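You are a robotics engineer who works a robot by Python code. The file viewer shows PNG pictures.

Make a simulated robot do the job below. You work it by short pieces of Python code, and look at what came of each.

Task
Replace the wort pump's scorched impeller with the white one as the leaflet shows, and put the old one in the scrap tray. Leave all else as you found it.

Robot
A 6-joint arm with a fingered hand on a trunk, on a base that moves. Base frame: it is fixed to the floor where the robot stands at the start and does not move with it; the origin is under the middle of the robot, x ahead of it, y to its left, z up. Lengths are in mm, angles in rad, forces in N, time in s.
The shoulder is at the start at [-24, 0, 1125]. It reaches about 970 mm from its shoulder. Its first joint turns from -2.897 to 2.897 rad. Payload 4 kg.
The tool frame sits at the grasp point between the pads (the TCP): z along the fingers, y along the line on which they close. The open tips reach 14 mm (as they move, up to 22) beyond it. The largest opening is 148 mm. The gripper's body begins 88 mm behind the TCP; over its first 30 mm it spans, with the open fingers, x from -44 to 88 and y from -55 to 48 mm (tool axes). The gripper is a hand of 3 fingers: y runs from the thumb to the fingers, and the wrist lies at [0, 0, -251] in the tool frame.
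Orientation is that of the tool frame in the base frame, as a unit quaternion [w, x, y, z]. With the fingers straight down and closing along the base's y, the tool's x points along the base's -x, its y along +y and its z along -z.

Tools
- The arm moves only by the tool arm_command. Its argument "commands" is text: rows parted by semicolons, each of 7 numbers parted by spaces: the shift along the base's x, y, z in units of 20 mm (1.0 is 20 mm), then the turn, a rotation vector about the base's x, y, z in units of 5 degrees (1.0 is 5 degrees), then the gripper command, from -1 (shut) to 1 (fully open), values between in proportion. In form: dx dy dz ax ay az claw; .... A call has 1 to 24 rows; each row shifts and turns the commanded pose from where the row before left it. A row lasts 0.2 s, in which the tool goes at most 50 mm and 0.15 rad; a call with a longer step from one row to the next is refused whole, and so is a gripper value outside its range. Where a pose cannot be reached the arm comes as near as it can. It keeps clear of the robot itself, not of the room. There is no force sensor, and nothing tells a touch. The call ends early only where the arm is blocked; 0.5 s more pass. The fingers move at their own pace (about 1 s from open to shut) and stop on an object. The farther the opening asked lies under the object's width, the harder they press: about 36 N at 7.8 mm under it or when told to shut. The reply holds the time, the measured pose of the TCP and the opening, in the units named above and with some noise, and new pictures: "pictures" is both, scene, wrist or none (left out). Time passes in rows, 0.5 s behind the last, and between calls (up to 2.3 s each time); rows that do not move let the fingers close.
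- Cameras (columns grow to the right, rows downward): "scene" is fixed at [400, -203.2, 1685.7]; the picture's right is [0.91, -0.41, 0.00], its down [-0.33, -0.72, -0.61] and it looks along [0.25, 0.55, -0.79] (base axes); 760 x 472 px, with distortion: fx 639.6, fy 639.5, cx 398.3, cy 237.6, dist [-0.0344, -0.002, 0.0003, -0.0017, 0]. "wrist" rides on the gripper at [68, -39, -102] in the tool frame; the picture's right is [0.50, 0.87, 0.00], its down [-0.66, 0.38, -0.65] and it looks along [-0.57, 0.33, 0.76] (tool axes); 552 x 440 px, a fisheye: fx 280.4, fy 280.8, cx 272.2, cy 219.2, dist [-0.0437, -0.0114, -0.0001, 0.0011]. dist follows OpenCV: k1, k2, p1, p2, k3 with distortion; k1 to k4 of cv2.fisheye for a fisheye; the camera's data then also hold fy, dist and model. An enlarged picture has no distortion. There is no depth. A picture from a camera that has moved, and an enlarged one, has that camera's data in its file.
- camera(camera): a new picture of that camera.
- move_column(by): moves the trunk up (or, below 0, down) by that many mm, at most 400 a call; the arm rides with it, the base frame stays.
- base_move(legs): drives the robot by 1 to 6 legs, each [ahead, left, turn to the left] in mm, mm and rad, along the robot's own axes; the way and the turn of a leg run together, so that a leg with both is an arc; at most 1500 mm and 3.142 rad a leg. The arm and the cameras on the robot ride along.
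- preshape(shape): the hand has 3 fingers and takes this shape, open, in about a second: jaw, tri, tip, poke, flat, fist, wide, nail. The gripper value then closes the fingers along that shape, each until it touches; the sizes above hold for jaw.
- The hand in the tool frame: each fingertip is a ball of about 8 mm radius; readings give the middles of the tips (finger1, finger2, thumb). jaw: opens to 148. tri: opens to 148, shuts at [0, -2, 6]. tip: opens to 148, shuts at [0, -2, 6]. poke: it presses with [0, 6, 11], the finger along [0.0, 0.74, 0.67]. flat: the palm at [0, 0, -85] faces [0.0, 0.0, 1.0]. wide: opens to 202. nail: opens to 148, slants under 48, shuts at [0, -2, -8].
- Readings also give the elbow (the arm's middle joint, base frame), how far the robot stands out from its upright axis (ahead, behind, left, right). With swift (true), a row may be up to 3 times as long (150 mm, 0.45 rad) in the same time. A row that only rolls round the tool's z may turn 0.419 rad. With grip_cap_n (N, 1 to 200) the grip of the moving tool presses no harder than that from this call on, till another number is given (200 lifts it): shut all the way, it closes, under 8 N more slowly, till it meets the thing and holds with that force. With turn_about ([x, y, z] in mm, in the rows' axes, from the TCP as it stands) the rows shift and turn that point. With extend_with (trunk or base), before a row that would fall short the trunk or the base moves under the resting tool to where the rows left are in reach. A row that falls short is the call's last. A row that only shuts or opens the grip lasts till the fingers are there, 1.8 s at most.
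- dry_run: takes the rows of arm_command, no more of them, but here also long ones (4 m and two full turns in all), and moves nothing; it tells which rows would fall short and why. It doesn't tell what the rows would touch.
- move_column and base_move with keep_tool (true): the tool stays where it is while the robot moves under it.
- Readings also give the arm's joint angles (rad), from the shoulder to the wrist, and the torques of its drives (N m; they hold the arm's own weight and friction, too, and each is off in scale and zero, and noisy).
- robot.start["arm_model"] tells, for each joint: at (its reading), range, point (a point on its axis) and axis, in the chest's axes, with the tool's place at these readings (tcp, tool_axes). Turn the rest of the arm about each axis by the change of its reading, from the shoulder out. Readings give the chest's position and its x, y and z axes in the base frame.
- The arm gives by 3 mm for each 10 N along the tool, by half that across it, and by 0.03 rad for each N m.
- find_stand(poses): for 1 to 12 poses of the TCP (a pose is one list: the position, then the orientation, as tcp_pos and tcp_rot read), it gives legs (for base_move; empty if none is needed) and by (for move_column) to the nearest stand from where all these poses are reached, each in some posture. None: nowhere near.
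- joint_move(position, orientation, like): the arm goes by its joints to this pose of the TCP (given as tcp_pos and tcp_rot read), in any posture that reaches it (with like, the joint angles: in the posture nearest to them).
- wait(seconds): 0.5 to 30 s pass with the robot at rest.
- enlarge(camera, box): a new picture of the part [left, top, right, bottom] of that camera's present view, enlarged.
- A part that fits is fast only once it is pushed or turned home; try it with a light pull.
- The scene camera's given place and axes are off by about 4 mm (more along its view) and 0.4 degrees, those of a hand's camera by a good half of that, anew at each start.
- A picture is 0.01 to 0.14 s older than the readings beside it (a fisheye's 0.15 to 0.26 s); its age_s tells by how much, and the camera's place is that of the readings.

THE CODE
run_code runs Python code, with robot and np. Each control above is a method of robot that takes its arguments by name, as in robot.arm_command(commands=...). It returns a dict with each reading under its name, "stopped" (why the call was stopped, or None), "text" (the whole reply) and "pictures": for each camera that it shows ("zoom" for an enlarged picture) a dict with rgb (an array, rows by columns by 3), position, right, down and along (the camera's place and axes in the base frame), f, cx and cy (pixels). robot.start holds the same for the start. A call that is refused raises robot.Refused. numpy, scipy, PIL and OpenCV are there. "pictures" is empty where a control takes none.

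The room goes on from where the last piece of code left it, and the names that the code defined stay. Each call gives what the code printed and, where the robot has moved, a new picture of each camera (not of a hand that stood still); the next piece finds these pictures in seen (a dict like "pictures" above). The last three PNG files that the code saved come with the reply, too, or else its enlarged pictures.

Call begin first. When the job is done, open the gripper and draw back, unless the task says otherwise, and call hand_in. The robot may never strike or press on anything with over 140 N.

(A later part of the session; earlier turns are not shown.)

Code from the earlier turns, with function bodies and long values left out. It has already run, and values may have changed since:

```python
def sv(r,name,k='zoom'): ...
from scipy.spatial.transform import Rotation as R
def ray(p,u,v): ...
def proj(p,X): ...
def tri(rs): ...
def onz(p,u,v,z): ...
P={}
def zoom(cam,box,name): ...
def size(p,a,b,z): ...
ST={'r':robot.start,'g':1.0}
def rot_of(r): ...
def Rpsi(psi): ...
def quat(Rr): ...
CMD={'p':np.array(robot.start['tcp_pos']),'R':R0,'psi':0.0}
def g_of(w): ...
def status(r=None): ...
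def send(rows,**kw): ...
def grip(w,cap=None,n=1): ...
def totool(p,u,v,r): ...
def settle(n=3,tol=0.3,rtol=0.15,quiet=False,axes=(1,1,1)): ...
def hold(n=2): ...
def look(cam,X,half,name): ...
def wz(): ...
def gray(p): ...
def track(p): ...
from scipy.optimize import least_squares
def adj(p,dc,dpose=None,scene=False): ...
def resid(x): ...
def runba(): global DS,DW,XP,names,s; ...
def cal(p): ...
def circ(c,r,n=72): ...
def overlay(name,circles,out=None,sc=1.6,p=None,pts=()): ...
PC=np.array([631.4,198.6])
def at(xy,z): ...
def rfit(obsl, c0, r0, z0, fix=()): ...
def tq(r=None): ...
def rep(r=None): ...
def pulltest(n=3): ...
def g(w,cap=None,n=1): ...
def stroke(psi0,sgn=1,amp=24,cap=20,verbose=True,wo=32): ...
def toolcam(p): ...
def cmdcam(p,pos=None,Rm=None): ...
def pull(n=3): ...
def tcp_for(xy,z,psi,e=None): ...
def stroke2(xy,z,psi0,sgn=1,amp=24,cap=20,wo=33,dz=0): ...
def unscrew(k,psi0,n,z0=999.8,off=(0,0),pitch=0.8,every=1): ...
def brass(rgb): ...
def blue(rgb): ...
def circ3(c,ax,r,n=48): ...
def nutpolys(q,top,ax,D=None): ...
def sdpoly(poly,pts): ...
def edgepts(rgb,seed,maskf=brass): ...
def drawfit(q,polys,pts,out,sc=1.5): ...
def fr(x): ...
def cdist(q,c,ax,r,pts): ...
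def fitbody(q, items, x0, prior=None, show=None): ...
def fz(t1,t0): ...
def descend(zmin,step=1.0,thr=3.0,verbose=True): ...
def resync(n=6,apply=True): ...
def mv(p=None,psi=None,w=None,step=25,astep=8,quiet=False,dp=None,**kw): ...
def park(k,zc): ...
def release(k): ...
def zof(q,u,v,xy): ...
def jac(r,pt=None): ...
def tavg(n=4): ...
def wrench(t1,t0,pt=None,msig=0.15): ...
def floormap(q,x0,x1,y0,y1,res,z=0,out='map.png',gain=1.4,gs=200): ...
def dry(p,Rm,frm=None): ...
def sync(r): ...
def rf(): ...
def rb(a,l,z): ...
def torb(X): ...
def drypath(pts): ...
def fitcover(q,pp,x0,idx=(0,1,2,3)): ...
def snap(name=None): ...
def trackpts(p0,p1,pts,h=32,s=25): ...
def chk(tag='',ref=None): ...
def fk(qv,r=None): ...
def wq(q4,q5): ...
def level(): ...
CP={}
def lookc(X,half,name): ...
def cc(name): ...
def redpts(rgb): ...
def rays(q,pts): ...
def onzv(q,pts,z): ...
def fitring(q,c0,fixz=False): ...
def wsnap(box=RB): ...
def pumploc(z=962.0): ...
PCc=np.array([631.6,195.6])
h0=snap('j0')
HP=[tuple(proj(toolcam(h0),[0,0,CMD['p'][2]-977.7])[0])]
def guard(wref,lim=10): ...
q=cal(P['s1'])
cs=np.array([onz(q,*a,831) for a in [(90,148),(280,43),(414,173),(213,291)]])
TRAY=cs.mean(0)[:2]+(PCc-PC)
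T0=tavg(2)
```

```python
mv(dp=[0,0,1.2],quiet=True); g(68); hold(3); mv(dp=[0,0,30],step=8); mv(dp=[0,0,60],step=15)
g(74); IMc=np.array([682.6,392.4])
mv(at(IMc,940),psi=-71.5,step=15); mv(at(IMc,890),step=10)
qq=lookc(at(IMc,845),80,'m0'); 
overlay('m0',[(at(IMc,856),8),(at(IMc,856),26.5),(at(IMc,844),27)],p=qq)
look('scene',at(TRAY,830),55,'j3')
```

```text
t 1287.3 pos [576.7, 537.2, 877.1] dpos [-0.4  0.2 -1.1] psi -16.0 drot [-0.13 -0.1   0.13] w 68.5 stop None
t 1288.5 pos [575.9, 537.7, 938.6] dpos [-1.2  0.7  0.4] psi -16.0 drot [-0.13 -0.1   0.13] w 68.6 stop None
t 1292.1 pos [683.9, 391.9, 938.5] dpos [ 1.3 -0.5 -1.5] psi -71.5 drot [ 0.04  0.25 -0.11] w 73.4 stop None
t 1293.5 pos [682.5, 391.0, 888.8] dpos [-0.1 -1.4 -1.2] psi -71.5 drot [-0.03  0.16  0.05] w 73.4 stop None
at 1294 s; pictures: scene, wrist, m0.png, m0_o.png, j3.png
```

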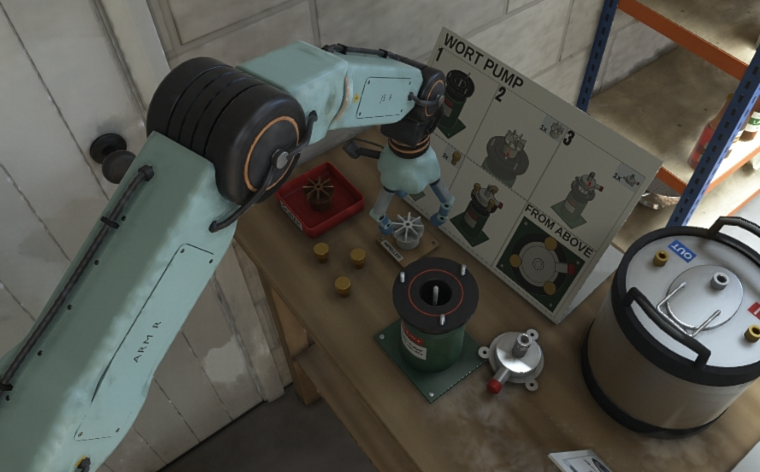

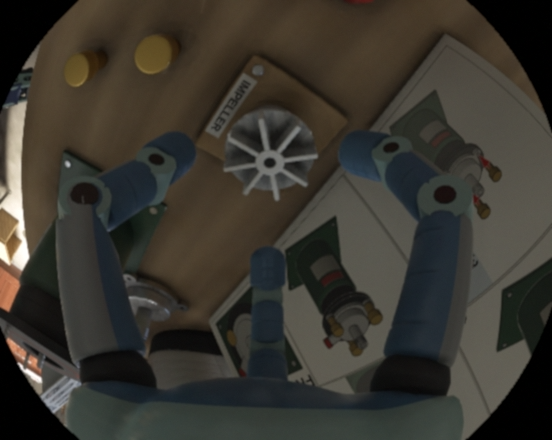

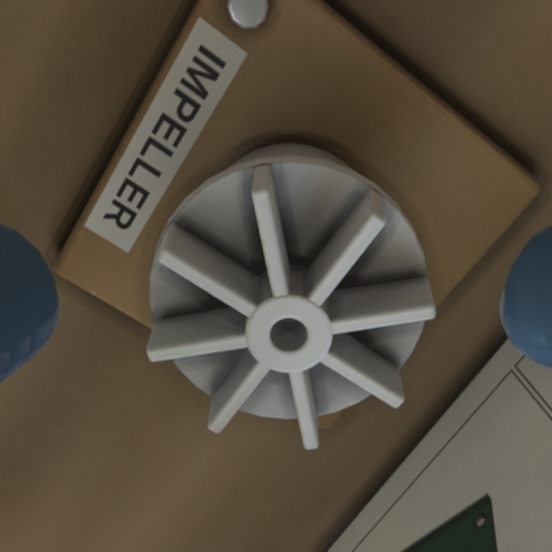

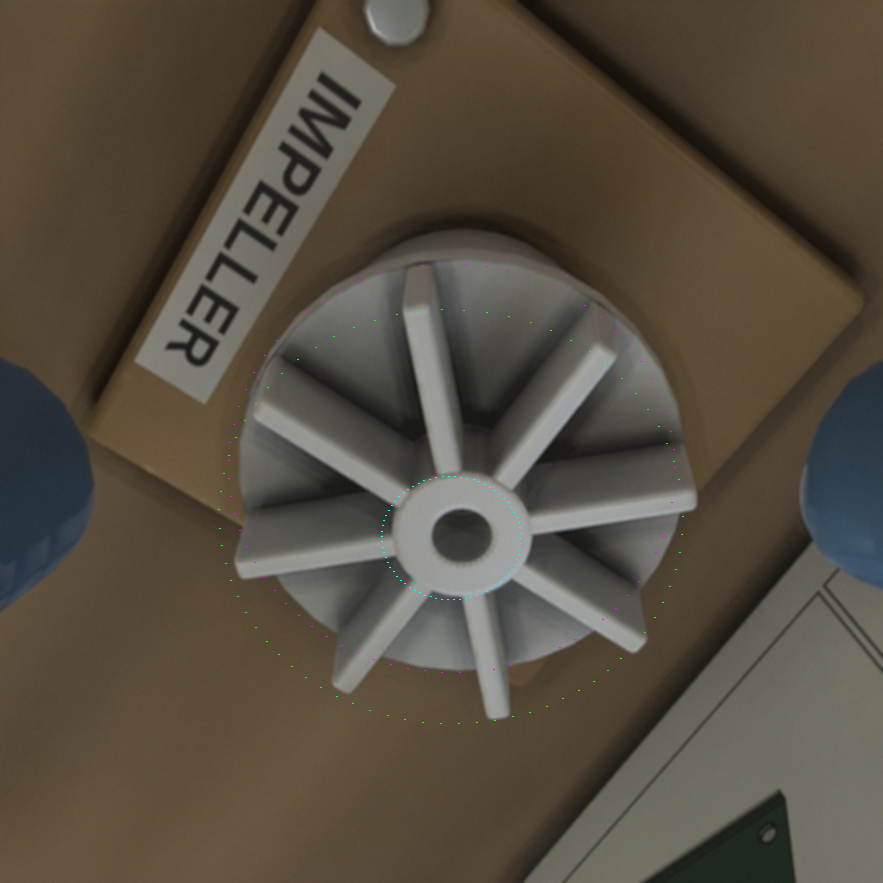

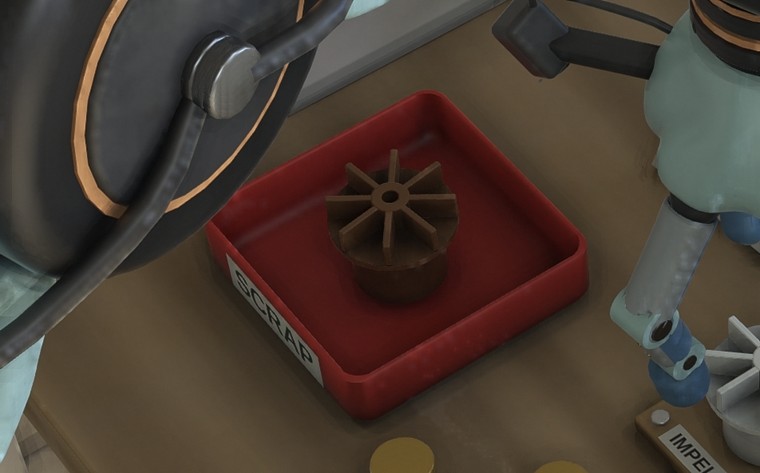

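```python
def fitimp(q,tips,hub,c0,tool=False):
    def f(x):
        ax=np.array([x[3],x[4],1.]); ax/=np.linalg.norm(ax); c=x[:3]
        return np.r_[cdist(q,c,ax,26.7,tips),(proj(q,c)[0]-hub)*1.5,x[3]/TS,x[4]/TS]
    s=least_squares(f,np.r_[c0,0,0],x_scale=[1,1,1,.02,.02]); print('top',s.x[:3].round(2),'tilt',np.degrees(s.x[3:]).round(2),s.fun.round(1)); return s.x
TS=0.003
x=fitimp(cc('m0'),[(261,191),(380,221),(435,311),(402,404),(311,448),(214,431),(148,356),(161,254)],(289,334),at(IMc,856))
fitimp(toolcam(P['j0']),[(227,222),(323,245),(359,318),(330,379),(257,406),(182,391),(132,339),(146,269)],(243,328),[0,0,-2])
IMc=x[:2].copy(); ZT=x[2]
mv(at(IMc,870),step=6); mv(at(IMc,ZT-2),step=4); hold(2); rep()
snap('m1')
```

```text
top [683.17 393.61 855.6 ] tilt [-0.01 -0.09] [ 0.2 -2.3  0.9  1.2 -0.7 -0.5  0.5  0.8 -0.5  0.8 -0.1 -0.5]
top [-0.69  0.44 -2.45] tilt [-0.05  0.  ] [ 1.1  2.  -1.1  1.3 -0.4 -0.9  0.5 -2.7  2.1 -1.  -0.3  0. ]
t 1295.3 pos [683.0, 392.9, 870.3] dpos [-0.1 -0.7  0.3] psi -71.5 drot [-0.03  0.16  0.05] w 73.4 stop None
t 1296.6 pos [683.7, 392.9, 851.7] dpos [ 0.6 -0.7 -1.9] psi -71.5 drot [0.07 0.09 0.05] w 73.4 stop None
[683.1 393.6 853.6] -71.5 d [ 0.6 -0.7 -1.8] rz 0.05 w 73.4 tq [-1.52, -25.38, -0.22, -6.19, -0.04, 0.01, 0.02]
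at 1297 s; pictures: scene, wrist, m1.png
```

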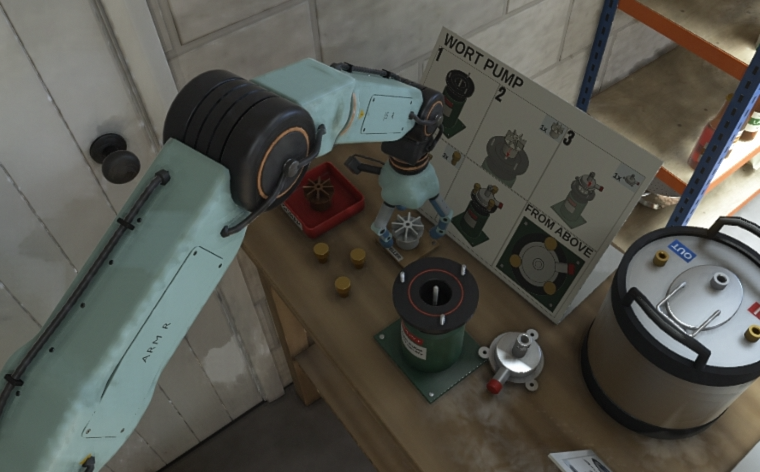

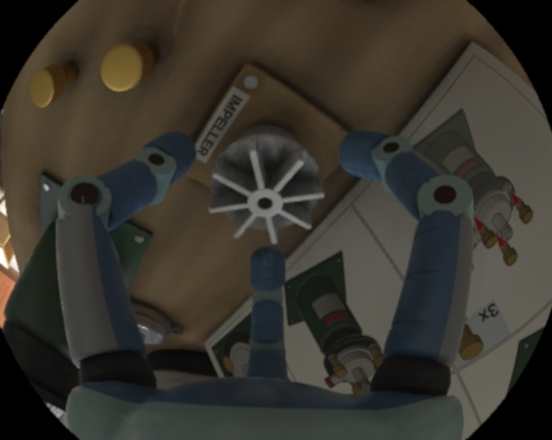

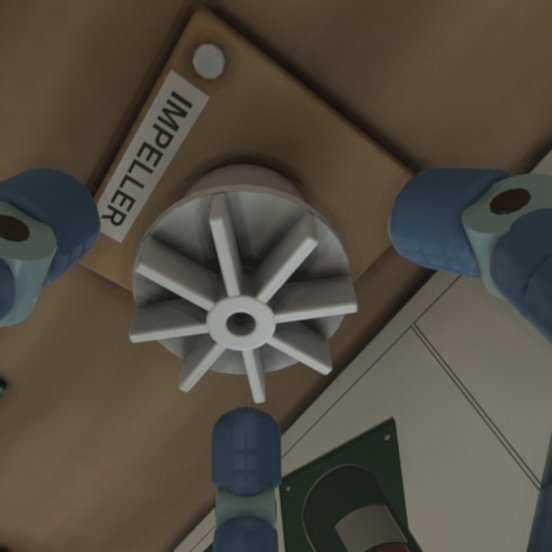

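```python
T0=tavg(3)
g(38,cap=7); hold(3); g(38,cap=12); hold(3); rep(); print(ST['r']['fingertips'])
h0=snap('m2'); HP=[(241,323)]; WI=ST['r']['grip_width']
for i in range(9):
    mv(dp=[0,0,2 if i<2 else 6],step=3,quiet=True); F=wrench(tavg(1),T0); print(CMD['p'][2].round(1),F.round(1)[:3],end=' '); guard(WI)
    if F[2]<-8: break
snap('m3'); look('scene',at(IMc,850),50,'m3s')
```

```text
[683.1 393.6 853.6] -71.5 d [ 0.4 -0.7 -2.1] rz 0.05 w 48.5 tq [-1.58, -26.24, 0.64, -6.5, -0.03, -0.15, 0.01]
[[27.9, 16.1, 6.1], [-28.1, 15.1, 6.5], [0.0, -32.3, 6.3]]
855.6 [-1.5 -1.2 -0.9]    hold [(0, -1, 0.98)] 48.5 
857.6 [-0.8 -0.5 -0.8]    hold [(0, 0, 0.98)] 48.5 
863.6 [-0.7 -2.2 -0.7]    hold [(-1, -1, 0.99)] 49.1 
869.6 [-0.6  0.3 -0. ]    hold [(-1, -1, 1.0)] 49.1 
875.6 [ 0.   0.2 -0.6]    hold [(-1, -1, 0.99)] 49.1 
881.6 [-0.3 -0.2  0.4]    hold [(-1, -1, 0.99)] 49.1 
887.6 [ 0.3 -0.3  0.1]    hold [(-1, -1, 0.99)] 49.1 
893.6 [-0.4 -0.1  0.1]    hold [(-1, -1, 0.99)] 49.1 
899.6 [-0.2  0.1  0.2]    hold [(-2, -1, 0.99)] 49.1
at 1310 s; pictures: scene, wrist, m2.png, m3.png, m3s.png
```

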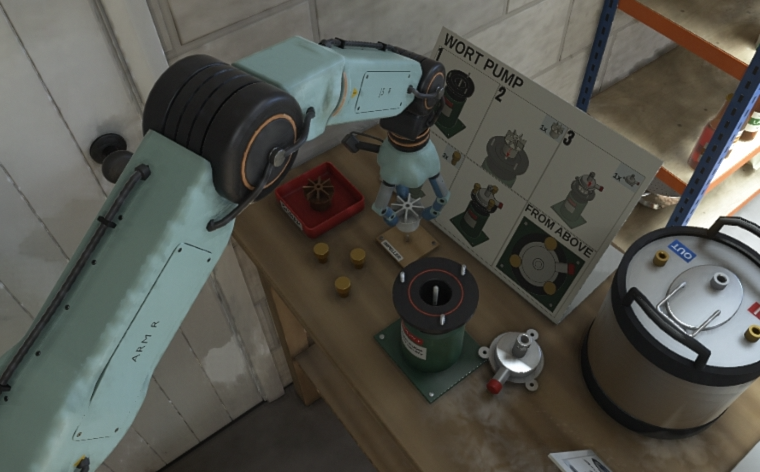

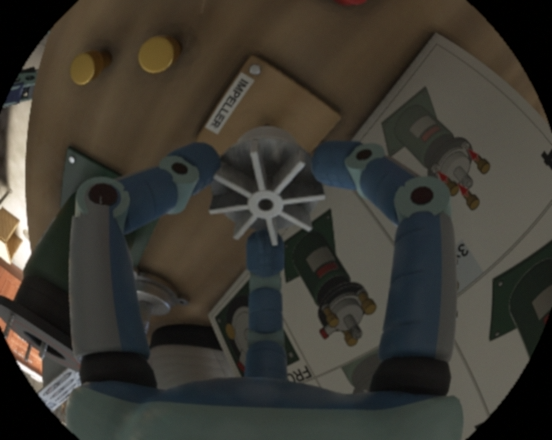

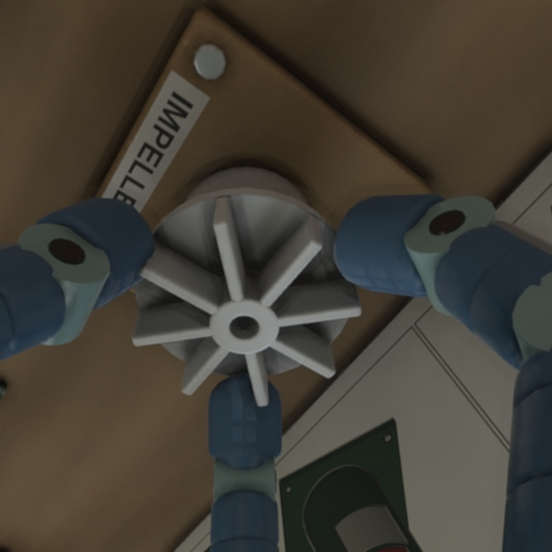

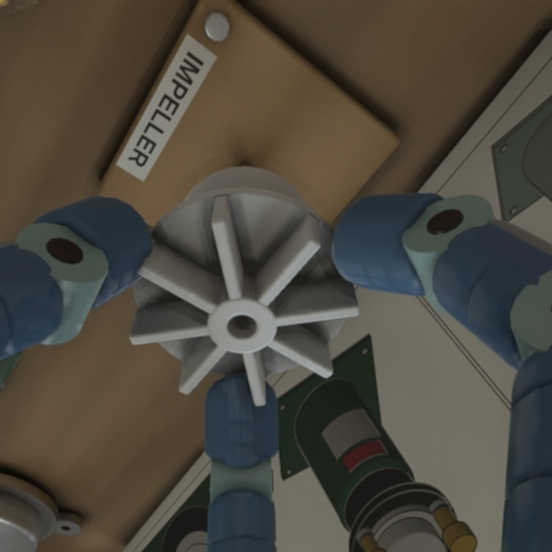

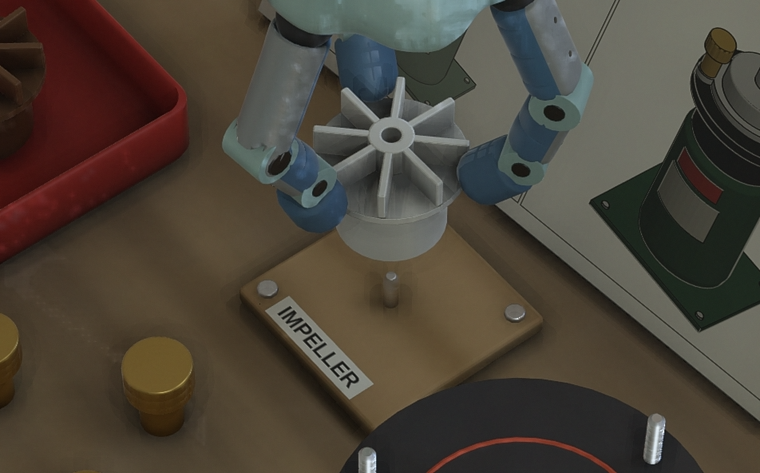

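```python
mv([670,385,1040],step=15,quiet=True); guard(WI)
mv(at(PCc,1040),step=15); guard(WI)
mv(at(PCc,1021),step=4); hold(1); X=pumploc(); guard(WI)
zoom('wrist',[200,100,340,250],'m4'); zoom('scene',[400,240,480,320],'m4s')
```

```text
hold [(-1, -1, 0.97)] 49.1 
t 1315.2 pos [630.2, 196.6, 1039.4] dpos [-1.4  1.  -0.6] psi -71.5 drot [-0.09  0.07 -0.02] w 48.7 stop None
   hold [(-2, -1, 0.99)] 48.7 
t 1316.6 pos [631.7, 197.3, 1020.8] dpos [ 0.1  1.7 -0.2] psi -71.5 drot [-0.21  0.29 -0.02] w 48.7 stop None
pump in tool [-0.26 -0.22 58.52] cmd [631.51 195.3  962.45] 1587
   hold [(-2, -1, 0.98)] 48.7
at 1317 s; pictures: scene, wrist, m4.png, m4s.png
```

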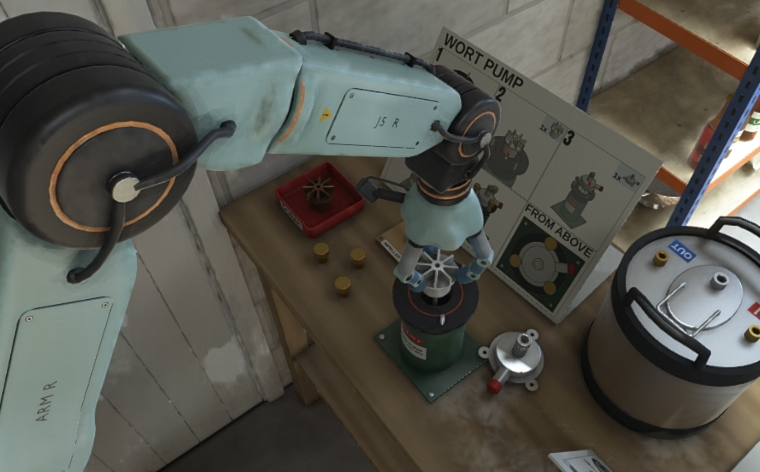

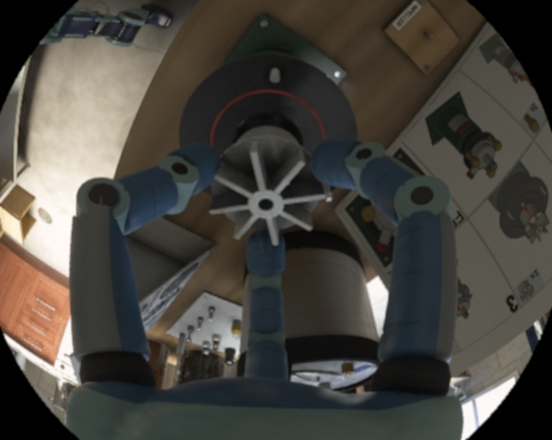

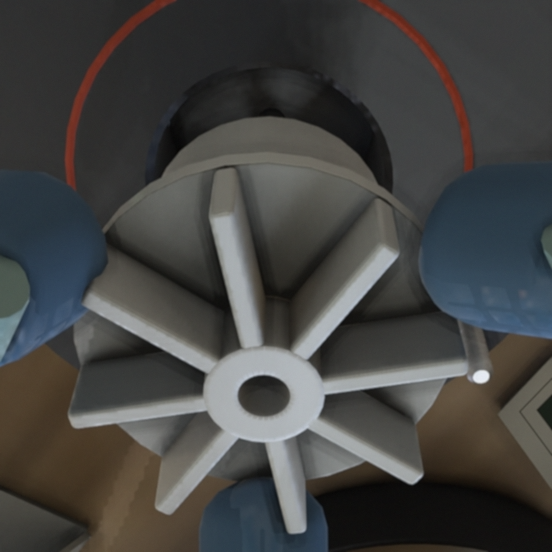

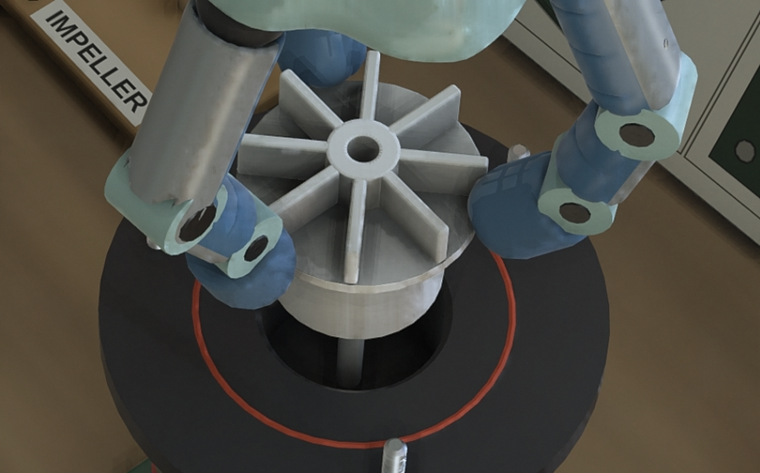

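```python
def fitimp2(q,tips,hub,mag,c0,sg):
    def f(x):
        ax=sg*np.array([x[3],x[4],1.]); ax/=np.linalg.norm(ax); c=x[:3]
        return np.r_[cdist(q,c,ax,26.7,tips)/1.5,(proj(q,c)[0]-hub)*1.5,cdist(q,c+ax*45,ax,20,mag),x[3]/.01,x[4]/.01]
    s=least_squares(f,np.r_[c0,0,0],x_scale=[1,1,1,.02,.02]); x=s.x; ax=sg*np.array([x[3],x[4],1.])
    print('top',x[:3].round(2),'bottom',(x[:3]+45*ax).round(2),'tilt',np.degrees(x[3:]).round(2),s.fun.round(1)); return x[:3],x[:3]+45*ax
tp,bt=fitimp2(toolcam(P['m4']),[(221,208),(391,249),(467,366),(417,481),(296,532),(163,512),(70,420),(88,297)],(264,396),[(165,176),(210,131),(268,116),(330,133),(376,176)],[0,0,-2],1)
print('wrist: bottom - shaft (base)',CMD['R'].apply(bt-np.array([-0.26,-0.22,0]))[:2].round(2))
qs=cal(P['m4s'])
tp2,bt2=fitimp2(qs,[(373,51),(457,87),(488,161),(443,231),(350,256),(239,139),(284,72)],(363,149),[(281,303),(312,327),(362,339),(415,322),(443,275)],at(PC,1022),-1)
c,n=fitring(qs,at(PC,960.3),fixz=True); print(c,n,'scene: bottom - shaft',(bt2-c)[:2].round(2))
vs=(PC-qs['position'][:2]); vs/=np.linalg.norm(vs); ls=np.array([vs[1],-vs[0]]); lw=CMD['R'].apply([0.5,0.866,0])[:2]
print('lat scene',ls,(bt2-c)[:2]@ls,'lat wrist',lw,CMD['R'].apply(bt-np.array([-0.26,-0.22,0]))[:2]@lw)
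```

```text
top [-0.45 -0.08 -2.45] bottom [-0.58  0.51 42.55] tilt [-0.16  0.75] [ 3.5 -0.6  0.4 -0.4 -1.2 -0.1  0.9 -2.6  0.6 -1.3 -0.9  0.2  0.8 -0.8  0.3 -0.3  1.3]
wrist: bottom - shaft (base) [ 0.79 -0.07]
top [ 632.82  201.77 1017.74] bottom [633.09 201.98 972.74] tilt [-0.35 -0.28] [-0.7  0.   0.7 -0.5  2.   0.5 -0.5  0.1  1.  -0.1 -1.1  0.2  0.8 -0.8 -0.6 -0.5]
[631.34801297 198.49166548 960.3       ] 3133 scene: bottom - shaft [1.74 3.49]
lat scene [ 0.86512017 -0.50156464] -0.2432396862534384 lat wrist [0.66259596 0.74894766] 0.472305521621745
at 1317 s; pictures: none, as the robot has not moved
```

```python
mv(dp=[-0.1,-0.5,-1],quiet=True); T0=tavg(3)
def insert(zs,thr=3.0,gain=0.15,pt=None,wref=None):
    for z in zs:
        mv([*CMD['p'][:2],z],step=2,quiet=True); F=wrench(tavg(2),T0,None if pt is None else CMD['p']-[0,0,pt]); print(CMD['p'].round(1),F.round(2),ST['r']['tcp_pos'][2],ST['r']['grip_width'])
        if F[2]>thr or (wref and abs(ST['r']['grip_width']-wref)>2.5): return False
        if np.hypot(*F[:2])>1.5 and gain: mv(dp=[*np.clip(F[:2]*gain,-.5,.5),0],quiet=True)
    return True
ok=insert(list(np.arange(1019,1009,-1.0))+[1007,1004,1001,998],pt=43,wref=WI); print(ok); chk()
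zoom('wrist',[200,100,340,250],'m4'); zoom('scene',[400,240,480,320],'m4s')
```

```text
[ 631.5  195.1 1019. ] [-0.04 -0.02  0.4   0.    0.01 -0.02] 1018.9 48.7
[ 631.5  195.1 1018. ] [-0.08  0.12 -0.87 -0.01  0.02 -0.01] 1016.3 48.7
[ 631.5  195.1 1017. ] [ 0.17  0.01 -0.6   0.   -0.    0.02] 1016.7 48.7
[ 631.5  195.1 1016. ] [ 0.13  0.2  -0.3  -0.05  0.02 -0.03] 1015.9 48.7
[ 631.5  195.1 1015. ] [ 0.17 -0.02 -0.71  0.03  0.05 -0.01] 1013.9 48.7
[ 631.5  195.1 1014. ] [ 0.41  0.5  -0.08 -0.07  0.03 -0.04] 1014.3 48.7
[ 631.5  195.1 1013. ] [ 0.38  0.2   0.78  0.01  0.01 -0.  ] 1014.0 48.7
[ 631.5  195.1 1012. ] [ 0.51  0.06 -0.14 -0.05  0.02 -0.02] 1012.6 48.9
[ 631.5  195.1 1011. ] [ 0.28  0.01 -0.57 -0.02  0.04 -0.  ] 1010.4 48.7
[ 631.5  195.1 1010. ] [ 0.13  0.09 -0.46  0.    0.04  0.01] 1010.9 49.0
[ 631.5  195.1 1007. ] [ 0.84  0.76 -0.68 -0.02  0.06 -0.02] 1006.7 49.0
[ 631.5  195.1 1004. ] [ 0.27  0.32 -0.39 -0.02  0.03  0.03] 1004.1 49.0
[ 631.5  195.1 1001. ] [ 0.29 -0.18 -0.14  0.01  0.06 -0.03] 1001.1 49.0
[631.5 195.1 998. ] [ 0.28  0.04 -0.53 -0.01  0.08 -0.05] 998.3 49.0
True
 [(0, 0, 0.98)] w 49.0 t 1334.8
at 1335 s; pictures: scene, wrist, m4.png, m4s.png
```

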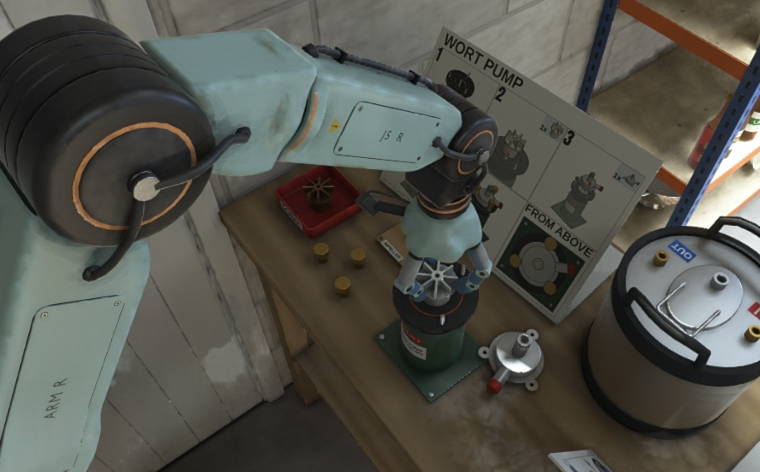

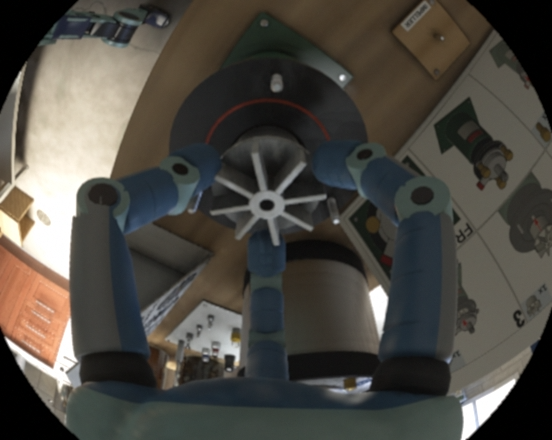

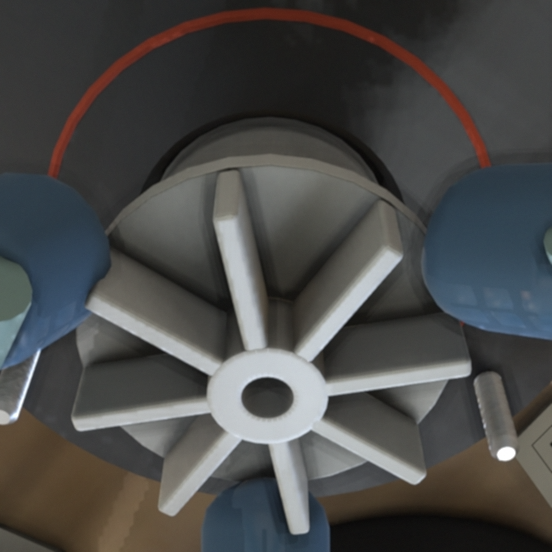

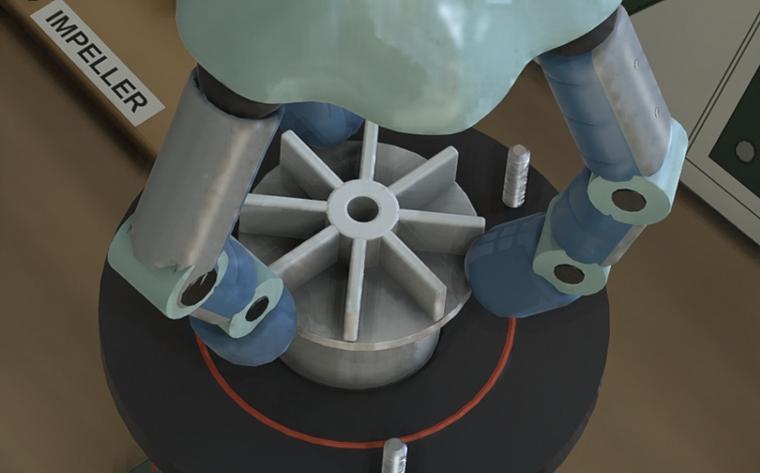

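```python
ok=insert([995,992,989,986,983,980,978,977,976,975,974],pt=30,wref=WI); print(ok)
mv(dp=[0,0,1],quiet=True); g(38,cap=4); hold(2); g(68); hold(3)
mv(dp=[0,0,12],step=4); mv(dp=[0,0,20],step=8); X=pumploc(); snap('m5')
mv(dp=[0,0,70],step=15); hold(1)
zoom('scene',[385,245,495,335],'refnew')
```

```text
[631.5 195.1 995. ] [ 0.38  0.1  -0.9  -0.06  0.06 -0.01] 995.8 49.0
[631.5 195.1 992. ] [ 0.36  0.58 -0.42  0.02  0.11  0.04] 991.3 49.0
[631.5 195.1 989. ] [ 0.34 -0.03 -0.56  0.02  0.09 -0.06] 988.6 48.9
[631.5 195.1 986. ] [ 0.11  0.01 -0.08  0.01  0.06  0.  ] 985.9 48.9
[631.5 195.1 983. ] [ 0.75  0.41 -0.82 -0.01  0.1  -0.03] 983.9 48.8
[631.5 195.1 980. ] [ 0.69  0.1  -1.03 -0.03  0.11 -0.02] 979.9 48.8
[631.5 195.1 978. ] [ 0.66  0.13 -0.4  -0.07  0.12 -0.02] 977.9 48.8
[631.5 195.1 977. ] [ 0.44 -0.13 -0.34  0.02  0.07 -0.03] 976.2 48.8
[631.5 195.1 976. ] [ 0.31  0.56 -0.72 -0.06  0.08 -0.02] 975.9 48.9
[631.5 195.1 975. ] [ 0.63  0.55  0.23 -0.09  0.13 -0.03] 975.4 48.9
[631.5 195.1 974. ] [ 0.97  0.94  2.57 -0.04  0.1  -0.05] 975.7 48.9
True
t 1353.6 pos [632.2, 195.1, 986.9] dpos [ 0.7 -0.  -0.1] psi -71.5 drot [0.07 0.09 0.05] w 67.2 stop None
t 1354.6 pos [631.1, 194.8, 1005.5] dpos [-0.4 -0.3 -1.5] psi -71.5 drot [0.07 0.09 0.05] w 67.8 stop None
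pump in tool [ 0.5   0.12 45.03] cmd [631.49 195.63 961.94] 2524
t 1356.3 pos [632.2, 195.8, 1079.0] dpos [0.7 0.7 2. ] psi -71.5 drot [0.07 0.09 0.05] w 67.8 stop None
at 1357 s; pictures: scene, wrist, m5.png, refnew.png
```

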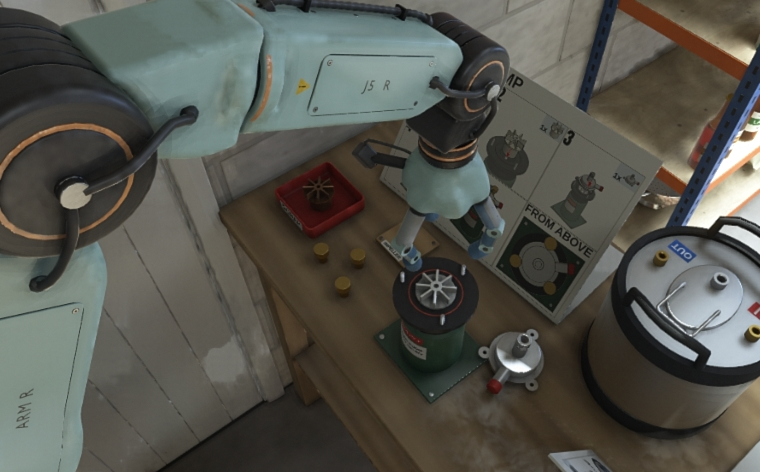

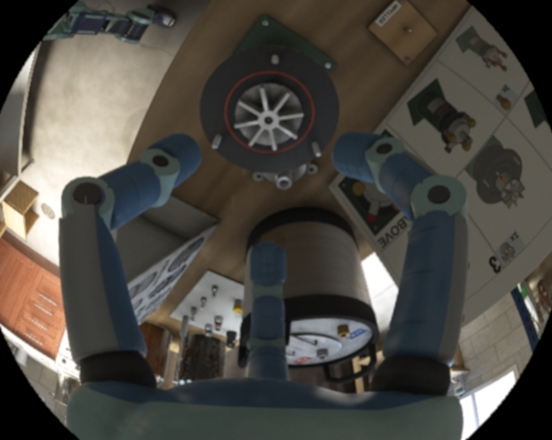

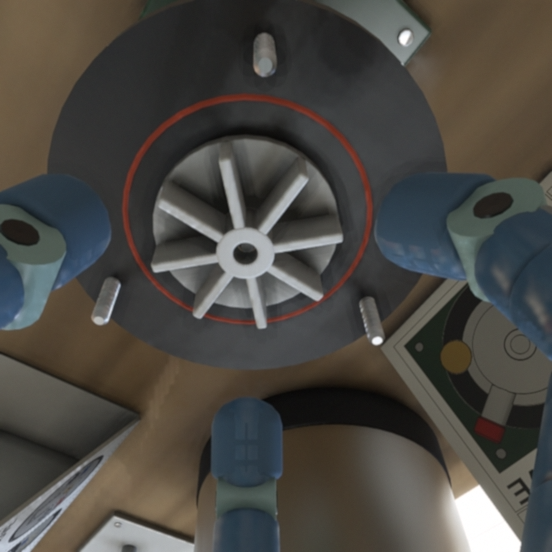

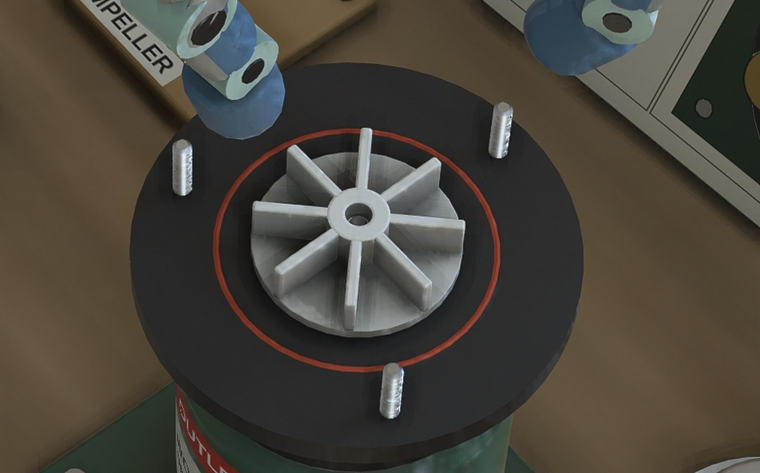

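```python
zoom('scene',[465,315,560,405],'c5s')
g(90); mv([730,115,1077],psi=-155,step=15); mv([735,112,1000],step=12)
qq=lookc([735,120,815],55,'c5')
```

```text
t 1360.1 pos [729.4, 115.6, 1077.2] dpos [-0.6  0.6  0.2] psi -155.0 drot [-0.02  0.11 -0.04] w 90.5 stop None
t 1361.9 pos [735.3, 113.4, 998.4] dpos [ 0.3  1.4 -1.6] psi -155.0 drot [-0.02  0.11  0.18] w 90.5 stop None
at 1362 s; pictures: scene, wrist, c5s.png, c5.png
```

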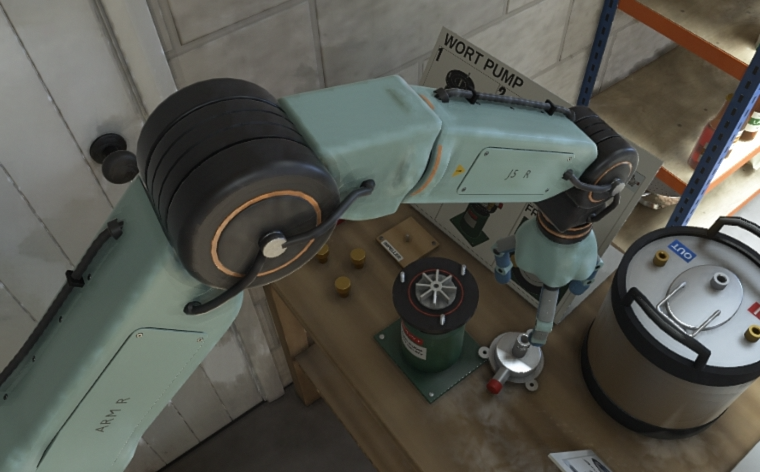

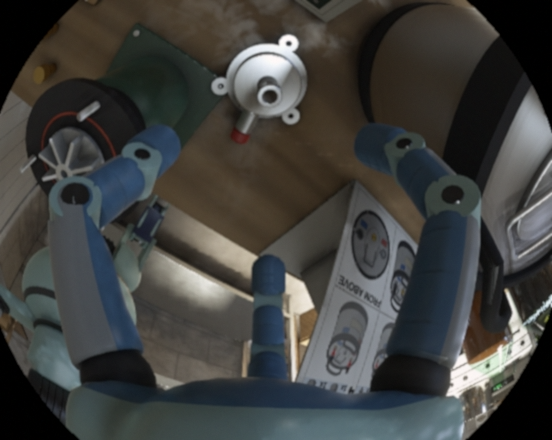

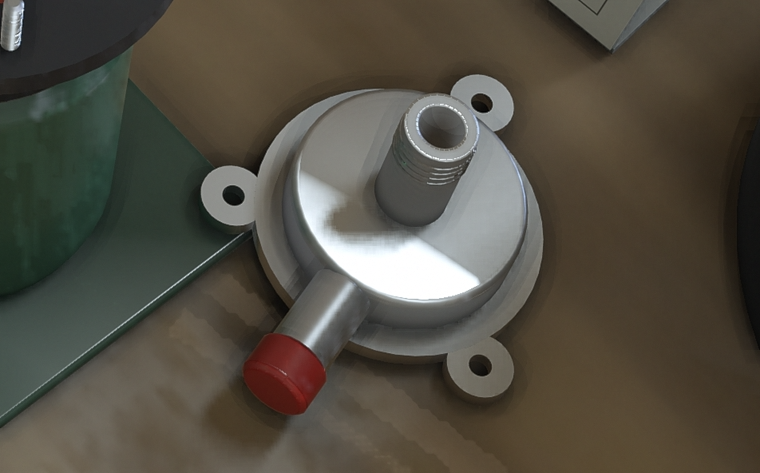

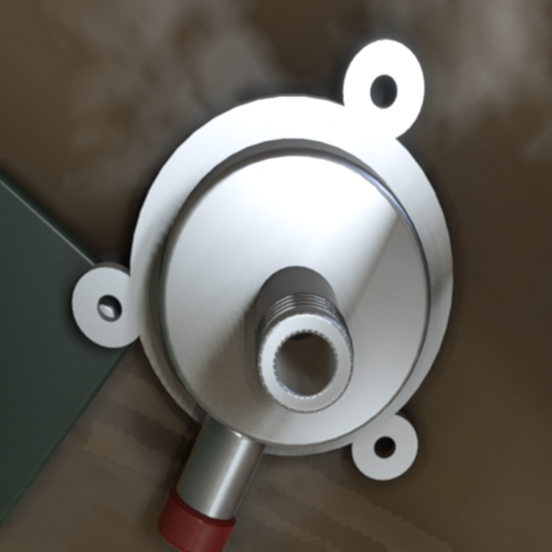

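```python
xs_=fitcover(cal(P['c5s']),[(481,103),(233,195),(480,365),(442,125)],np.r_[735,120,808,0,0,.5])
xw_=fitcover(cc('c5'),[(384,91),(110,308),(385,447),(306,365)],np.r_[735,120,808,0,0,.5])
```

```text
ear-plane centre [739.1 127.9 807.9] axis [ 0.05  -0.046  0.998] ear0 dir 28.2 [ 0.1  0.  -0.2  0.1 -0.1 -0.2  0.1  0. ]
ear-plane centre [740.2 123.6 810.8] axis [ 0.041 -0.045  0.998] ear0 dir 28.0 [-0.   0.1 -0.1 -0.1  0.2 -0.   0.  -0. ]
at 1362 s; pictures: none, as the robot has not moved
```

```python
zoom('scene',[560,200,760,460],'keg')
q=cal(robot.start['pictures']['scene'])
bot=[(583,355),(586,378),(600,405),(625,426),(660,437),(700,430)]; topr=[(612,285),(622,255),(650,233),(690,226),(622,325),(655,365),(700,384),(740,384)]
def f(x): return np.r_[[np.linalg.norm(onz(q,*a,803)[:2]-x[:2])-x[2] for a in bot],[np.linalg.norm(onz(q,*a,x[3])[:2]-x[:2])-x[2] for a in topr]]
s=least_squares(f,[930,20,115,1050]); print(s.x.round(),s.fun.round())
print([onz(q,*a,s.x[3]+40).round() for a in [(632,292),(668,330),(706,355)]])
```

```text
[932.  29. 118. 983.] [-5. -1.  3.  3. -1. -7. -2. -3. -0.  5. -0.  5.  3. -1.]
[array([ 830.,   62., 1023.]), array([ 837.,    1., 1023.]), array([ 856.,  -44., 1023.])]
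at 1362 s; pictures: keg.png
```

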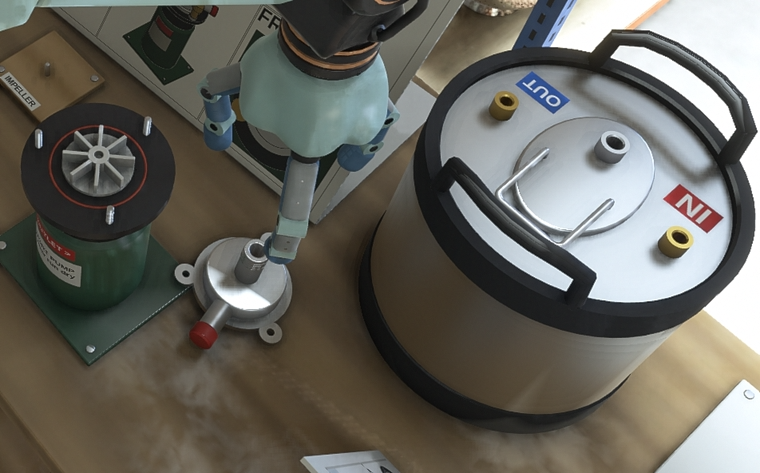

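```python
def mvR(p,Rm,step=10,astep=5,quiet=False):
    d=np.array(p,float)-CMD['p']; rv=(Rm*CMD['R'].inv()).as_rotvec(degrees=True)
    n=max(1,int(np.ceil(np.linalg.norm(d)/step-1e-6)),int(np.ceil(np.linalg.norm(rv)/astep-1e-6)))
    cum=np.round(np.outer(np.arange(n+1)/n,d),1); dd=np.diff(cum,axis=0)
    r=send([list(x/20)+list(rv/n/5)+[ST['g']] for x in dd]); CMD['p']=CMD['p']+cum[-1]; CMD['R']=Rm
    if not quiet: status(r)
    if r['stopped']: raise RuntimeError('stopped')
CV=xw_[:3].copy(); AX=np.array([0.045,-0.045,0.998]); AX/=np.linalg.norm(AX)
tv=np.cross([0,0,1],AX); TILT=R.from_rotvec(tv/np.linalg.norm(tv)*np.arcsin(np.linalg.norm(tv)))
g(84); mv(psi=-152); mvR(CV+AX*180,TILT*Rpsi(-152)); T0=tavg(2)
mvR(CV+AX*110,CMD['R'],step=8); print(wrench(tavg(2),T0).round(1))
mvR(CV+AX*75,CMD['R'],step=6); print(wrench(tavg(2),T0).round(1))
qq=lookc(CV+AX*15,90,'c6'); look('scene',CV+AX*60,80,'c6s')
```

```text
t 1363.9 pos [735.4, 113.4, 998.7] dpos [ 0.4  1.4 -1.3] psi -152.0 drot [0.11 0.03 0.02] w 83.6 stop None
t 1364.7 pos [748.9, 116.3, 989.6] dpos [ 0.7  0.8 -0.8] psi -152.0 drot [-0.04  0.05  0.27] w 83.6 stop None
t 1367.4 pos [745.9, 118.7, 920.9] dpos [0.8 0.1 0.3] psi -152.0 drot [-0.04  0.05  0.27] w 83.6 stop None
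[ 0.2 -0.1 -0.8 -0.   0.1 -0.1]
t 1369.6 pos [743.9, 122.9, 884.9] dpos [ 0.4  2.7 -0.7] psi -152.0 drot [-0.04  0.05  0.27] w 83.6 stop None
[ 0.4 -0.  -1.  -0.   0.1 -0.1]
at 1371 s; pictures: scene, wrist, c6.png, c6s.png
```

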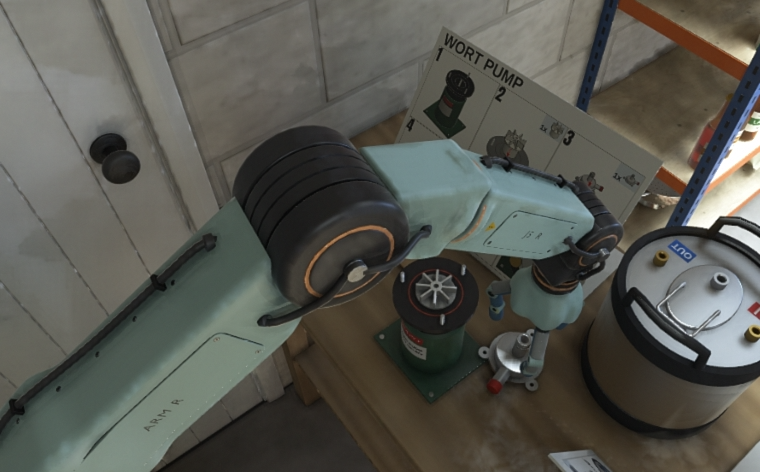

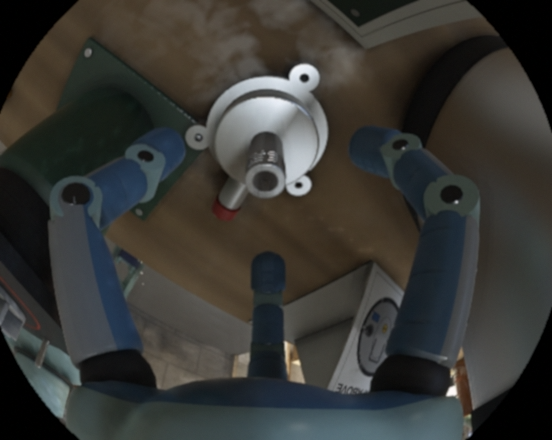

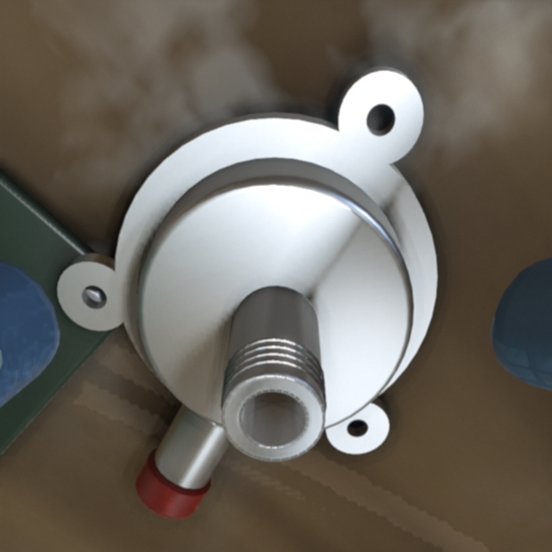

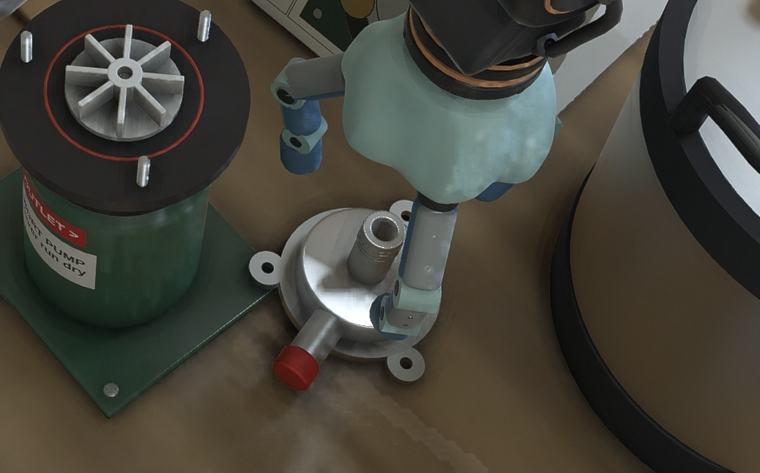

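```python
xw_=fitcover(cc('c6'),[(381,120),(94,296),(358,428),(273,419)],xw_); CV=xw_[:3].copy()
mvR(CV+AX*45,CMD['R'],step=6); mvR(CV+AX*24,CMD['R'],step=4); g(73); hold(2); T0=tavg(3)
for h in (21,18,16,15,14,13,12,11):
    mvR(CV+AX*h,CMD['R'],quiet=True); F=wrench(tavg(2),T0); print(h,F.round(2),ST['r']['tcp_pos'])
    if F[2]>2.2: break
snap('c7'); print(ST['r']['fingertips'])
```

```text
ear-plane centre [738.7 123.2 809.9] axis [ 0.047 -0.041  0.998] ear0 dir 27.9 [ 0.  -0.5  0.6  0.2 -0.7  0.2 -0.   0.1]
t 1372.1 pos [739.3, 122.3, 855.1] dpos [-1.4  1.1  0.3] psi -152.0 drot [-0.04  0.05  0.27] w 83.6 stop None
t 1373.7 pos [738.1, 123.1, 835.4] dpos [-1.7  0.9  1.5] psi -152.0 drot [-0.04  0.05  0.27] w 83.6 stop None
21 [ 0.16 -0.06 -0.21 -0.01  0.01 -0.07] [738.2, 122.8, 831.1]
18 [ 0.26  0.45 -0.74 -0.07 -0.01 -0.04] [737.7, 121.8, 828.6]
16 [-0.21  0.16  0.44 -0.09 -0.   -0.06] [739.8, 123.0, 826.3]
15 [ 0.14 -0.02 -0.19 -0.05  0.02 -0.05] [739.4, 124.2, 825.4]
14 [ 0.28 -0.29  0.29 -0.07  0.02 -0.08] [738.9, 121.0, 824.1]
13 [ 0.06  0.01  0.07 -0.02  0.03 -0.03] [739.0, 122.4, 823.5]
12 [-0.02  0.3   0.16 -0.11  0.01 -0.08] [738.5, 122.6, 822.0]
11 [ 0.09 -0.65  0.98  0.04  0.04 -0.04] [739.7, 123.4, 820.6]
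[[37.7, 21.9, 5.6], [-37.9, 21.8, 6.2], [0.2, -44.4, 6.1]]
at 1385 s; pictures: scene, wrist, c7.png
```

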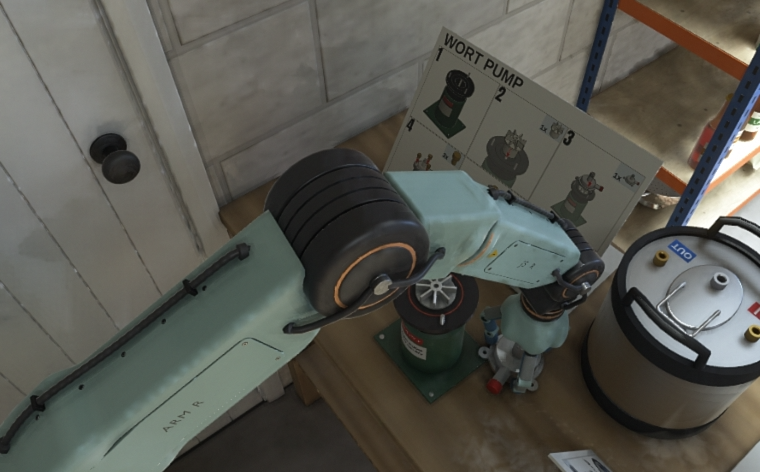

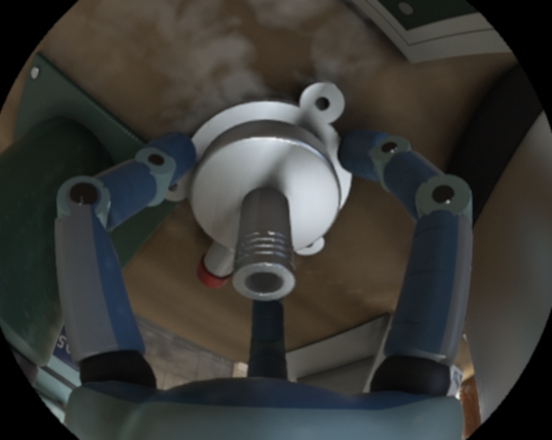

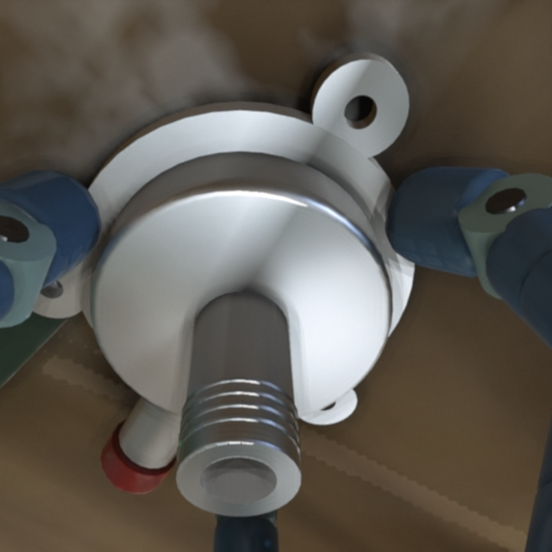

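```python
mvR(CV+AX*12.3,CMD['R'],quiet=True); T0=tavg(3)
g(52,cap=7); hold(3); g(52,cap=12); hold(3); rep(); print(ST['r']['fingertips'],wrench(tavg(2),T0).round(2))
h0=snap('c8'); HP=[(239,480),(360,110)]; WC=ST['r']['grip_width']
for i in range(4):
    mvR(CMD['p']+[0,0,3],CMD['R'],step=3,quiet=True); print(wrench(tavg(1),T0).round(1),end=''); guard(WC)
snap('c9')
```

```text
[739.2 122.7 822.2] -152.0 d [ 0.6  0.2 -0.1] rz 0.16 w 65.4 tq [0.46, -24.59, -0.08, -5.11, 0.01, 0.19, 0.05]
[[36.5, 21.3, 6.1], [-34.8, 21.2, 6.2], [-0.2, -39.6, 6.0]] [ 0.49  0.28 -0.51 -0.1  -0.   -0.03]
[-0.2  0.2 -3.2 -0.2 -0.  -0.1]   hold [(2, 1, 0.99), (1, 1, 0.89)] 65.4 
[ 0.3  0.2 -3.3  0.   0.   0. ]   hold [(2, 1, 0.99), (1, 1, 0.83)] 65.4 
[-0.1 -0.2 -2.8 -0.  -0.  -0.1]   hold [(2, 1, 0.98), (1, 1, 0.71)] 65.4 
[ 0.2  0.6 -2.6 -0.1 -0.  -0. ]   hold [(2, 1, 0.98), (2, 1, 0.66)] 65.4
at 1394 s; pictures: scene, wrist, c8.png, c9.png
```

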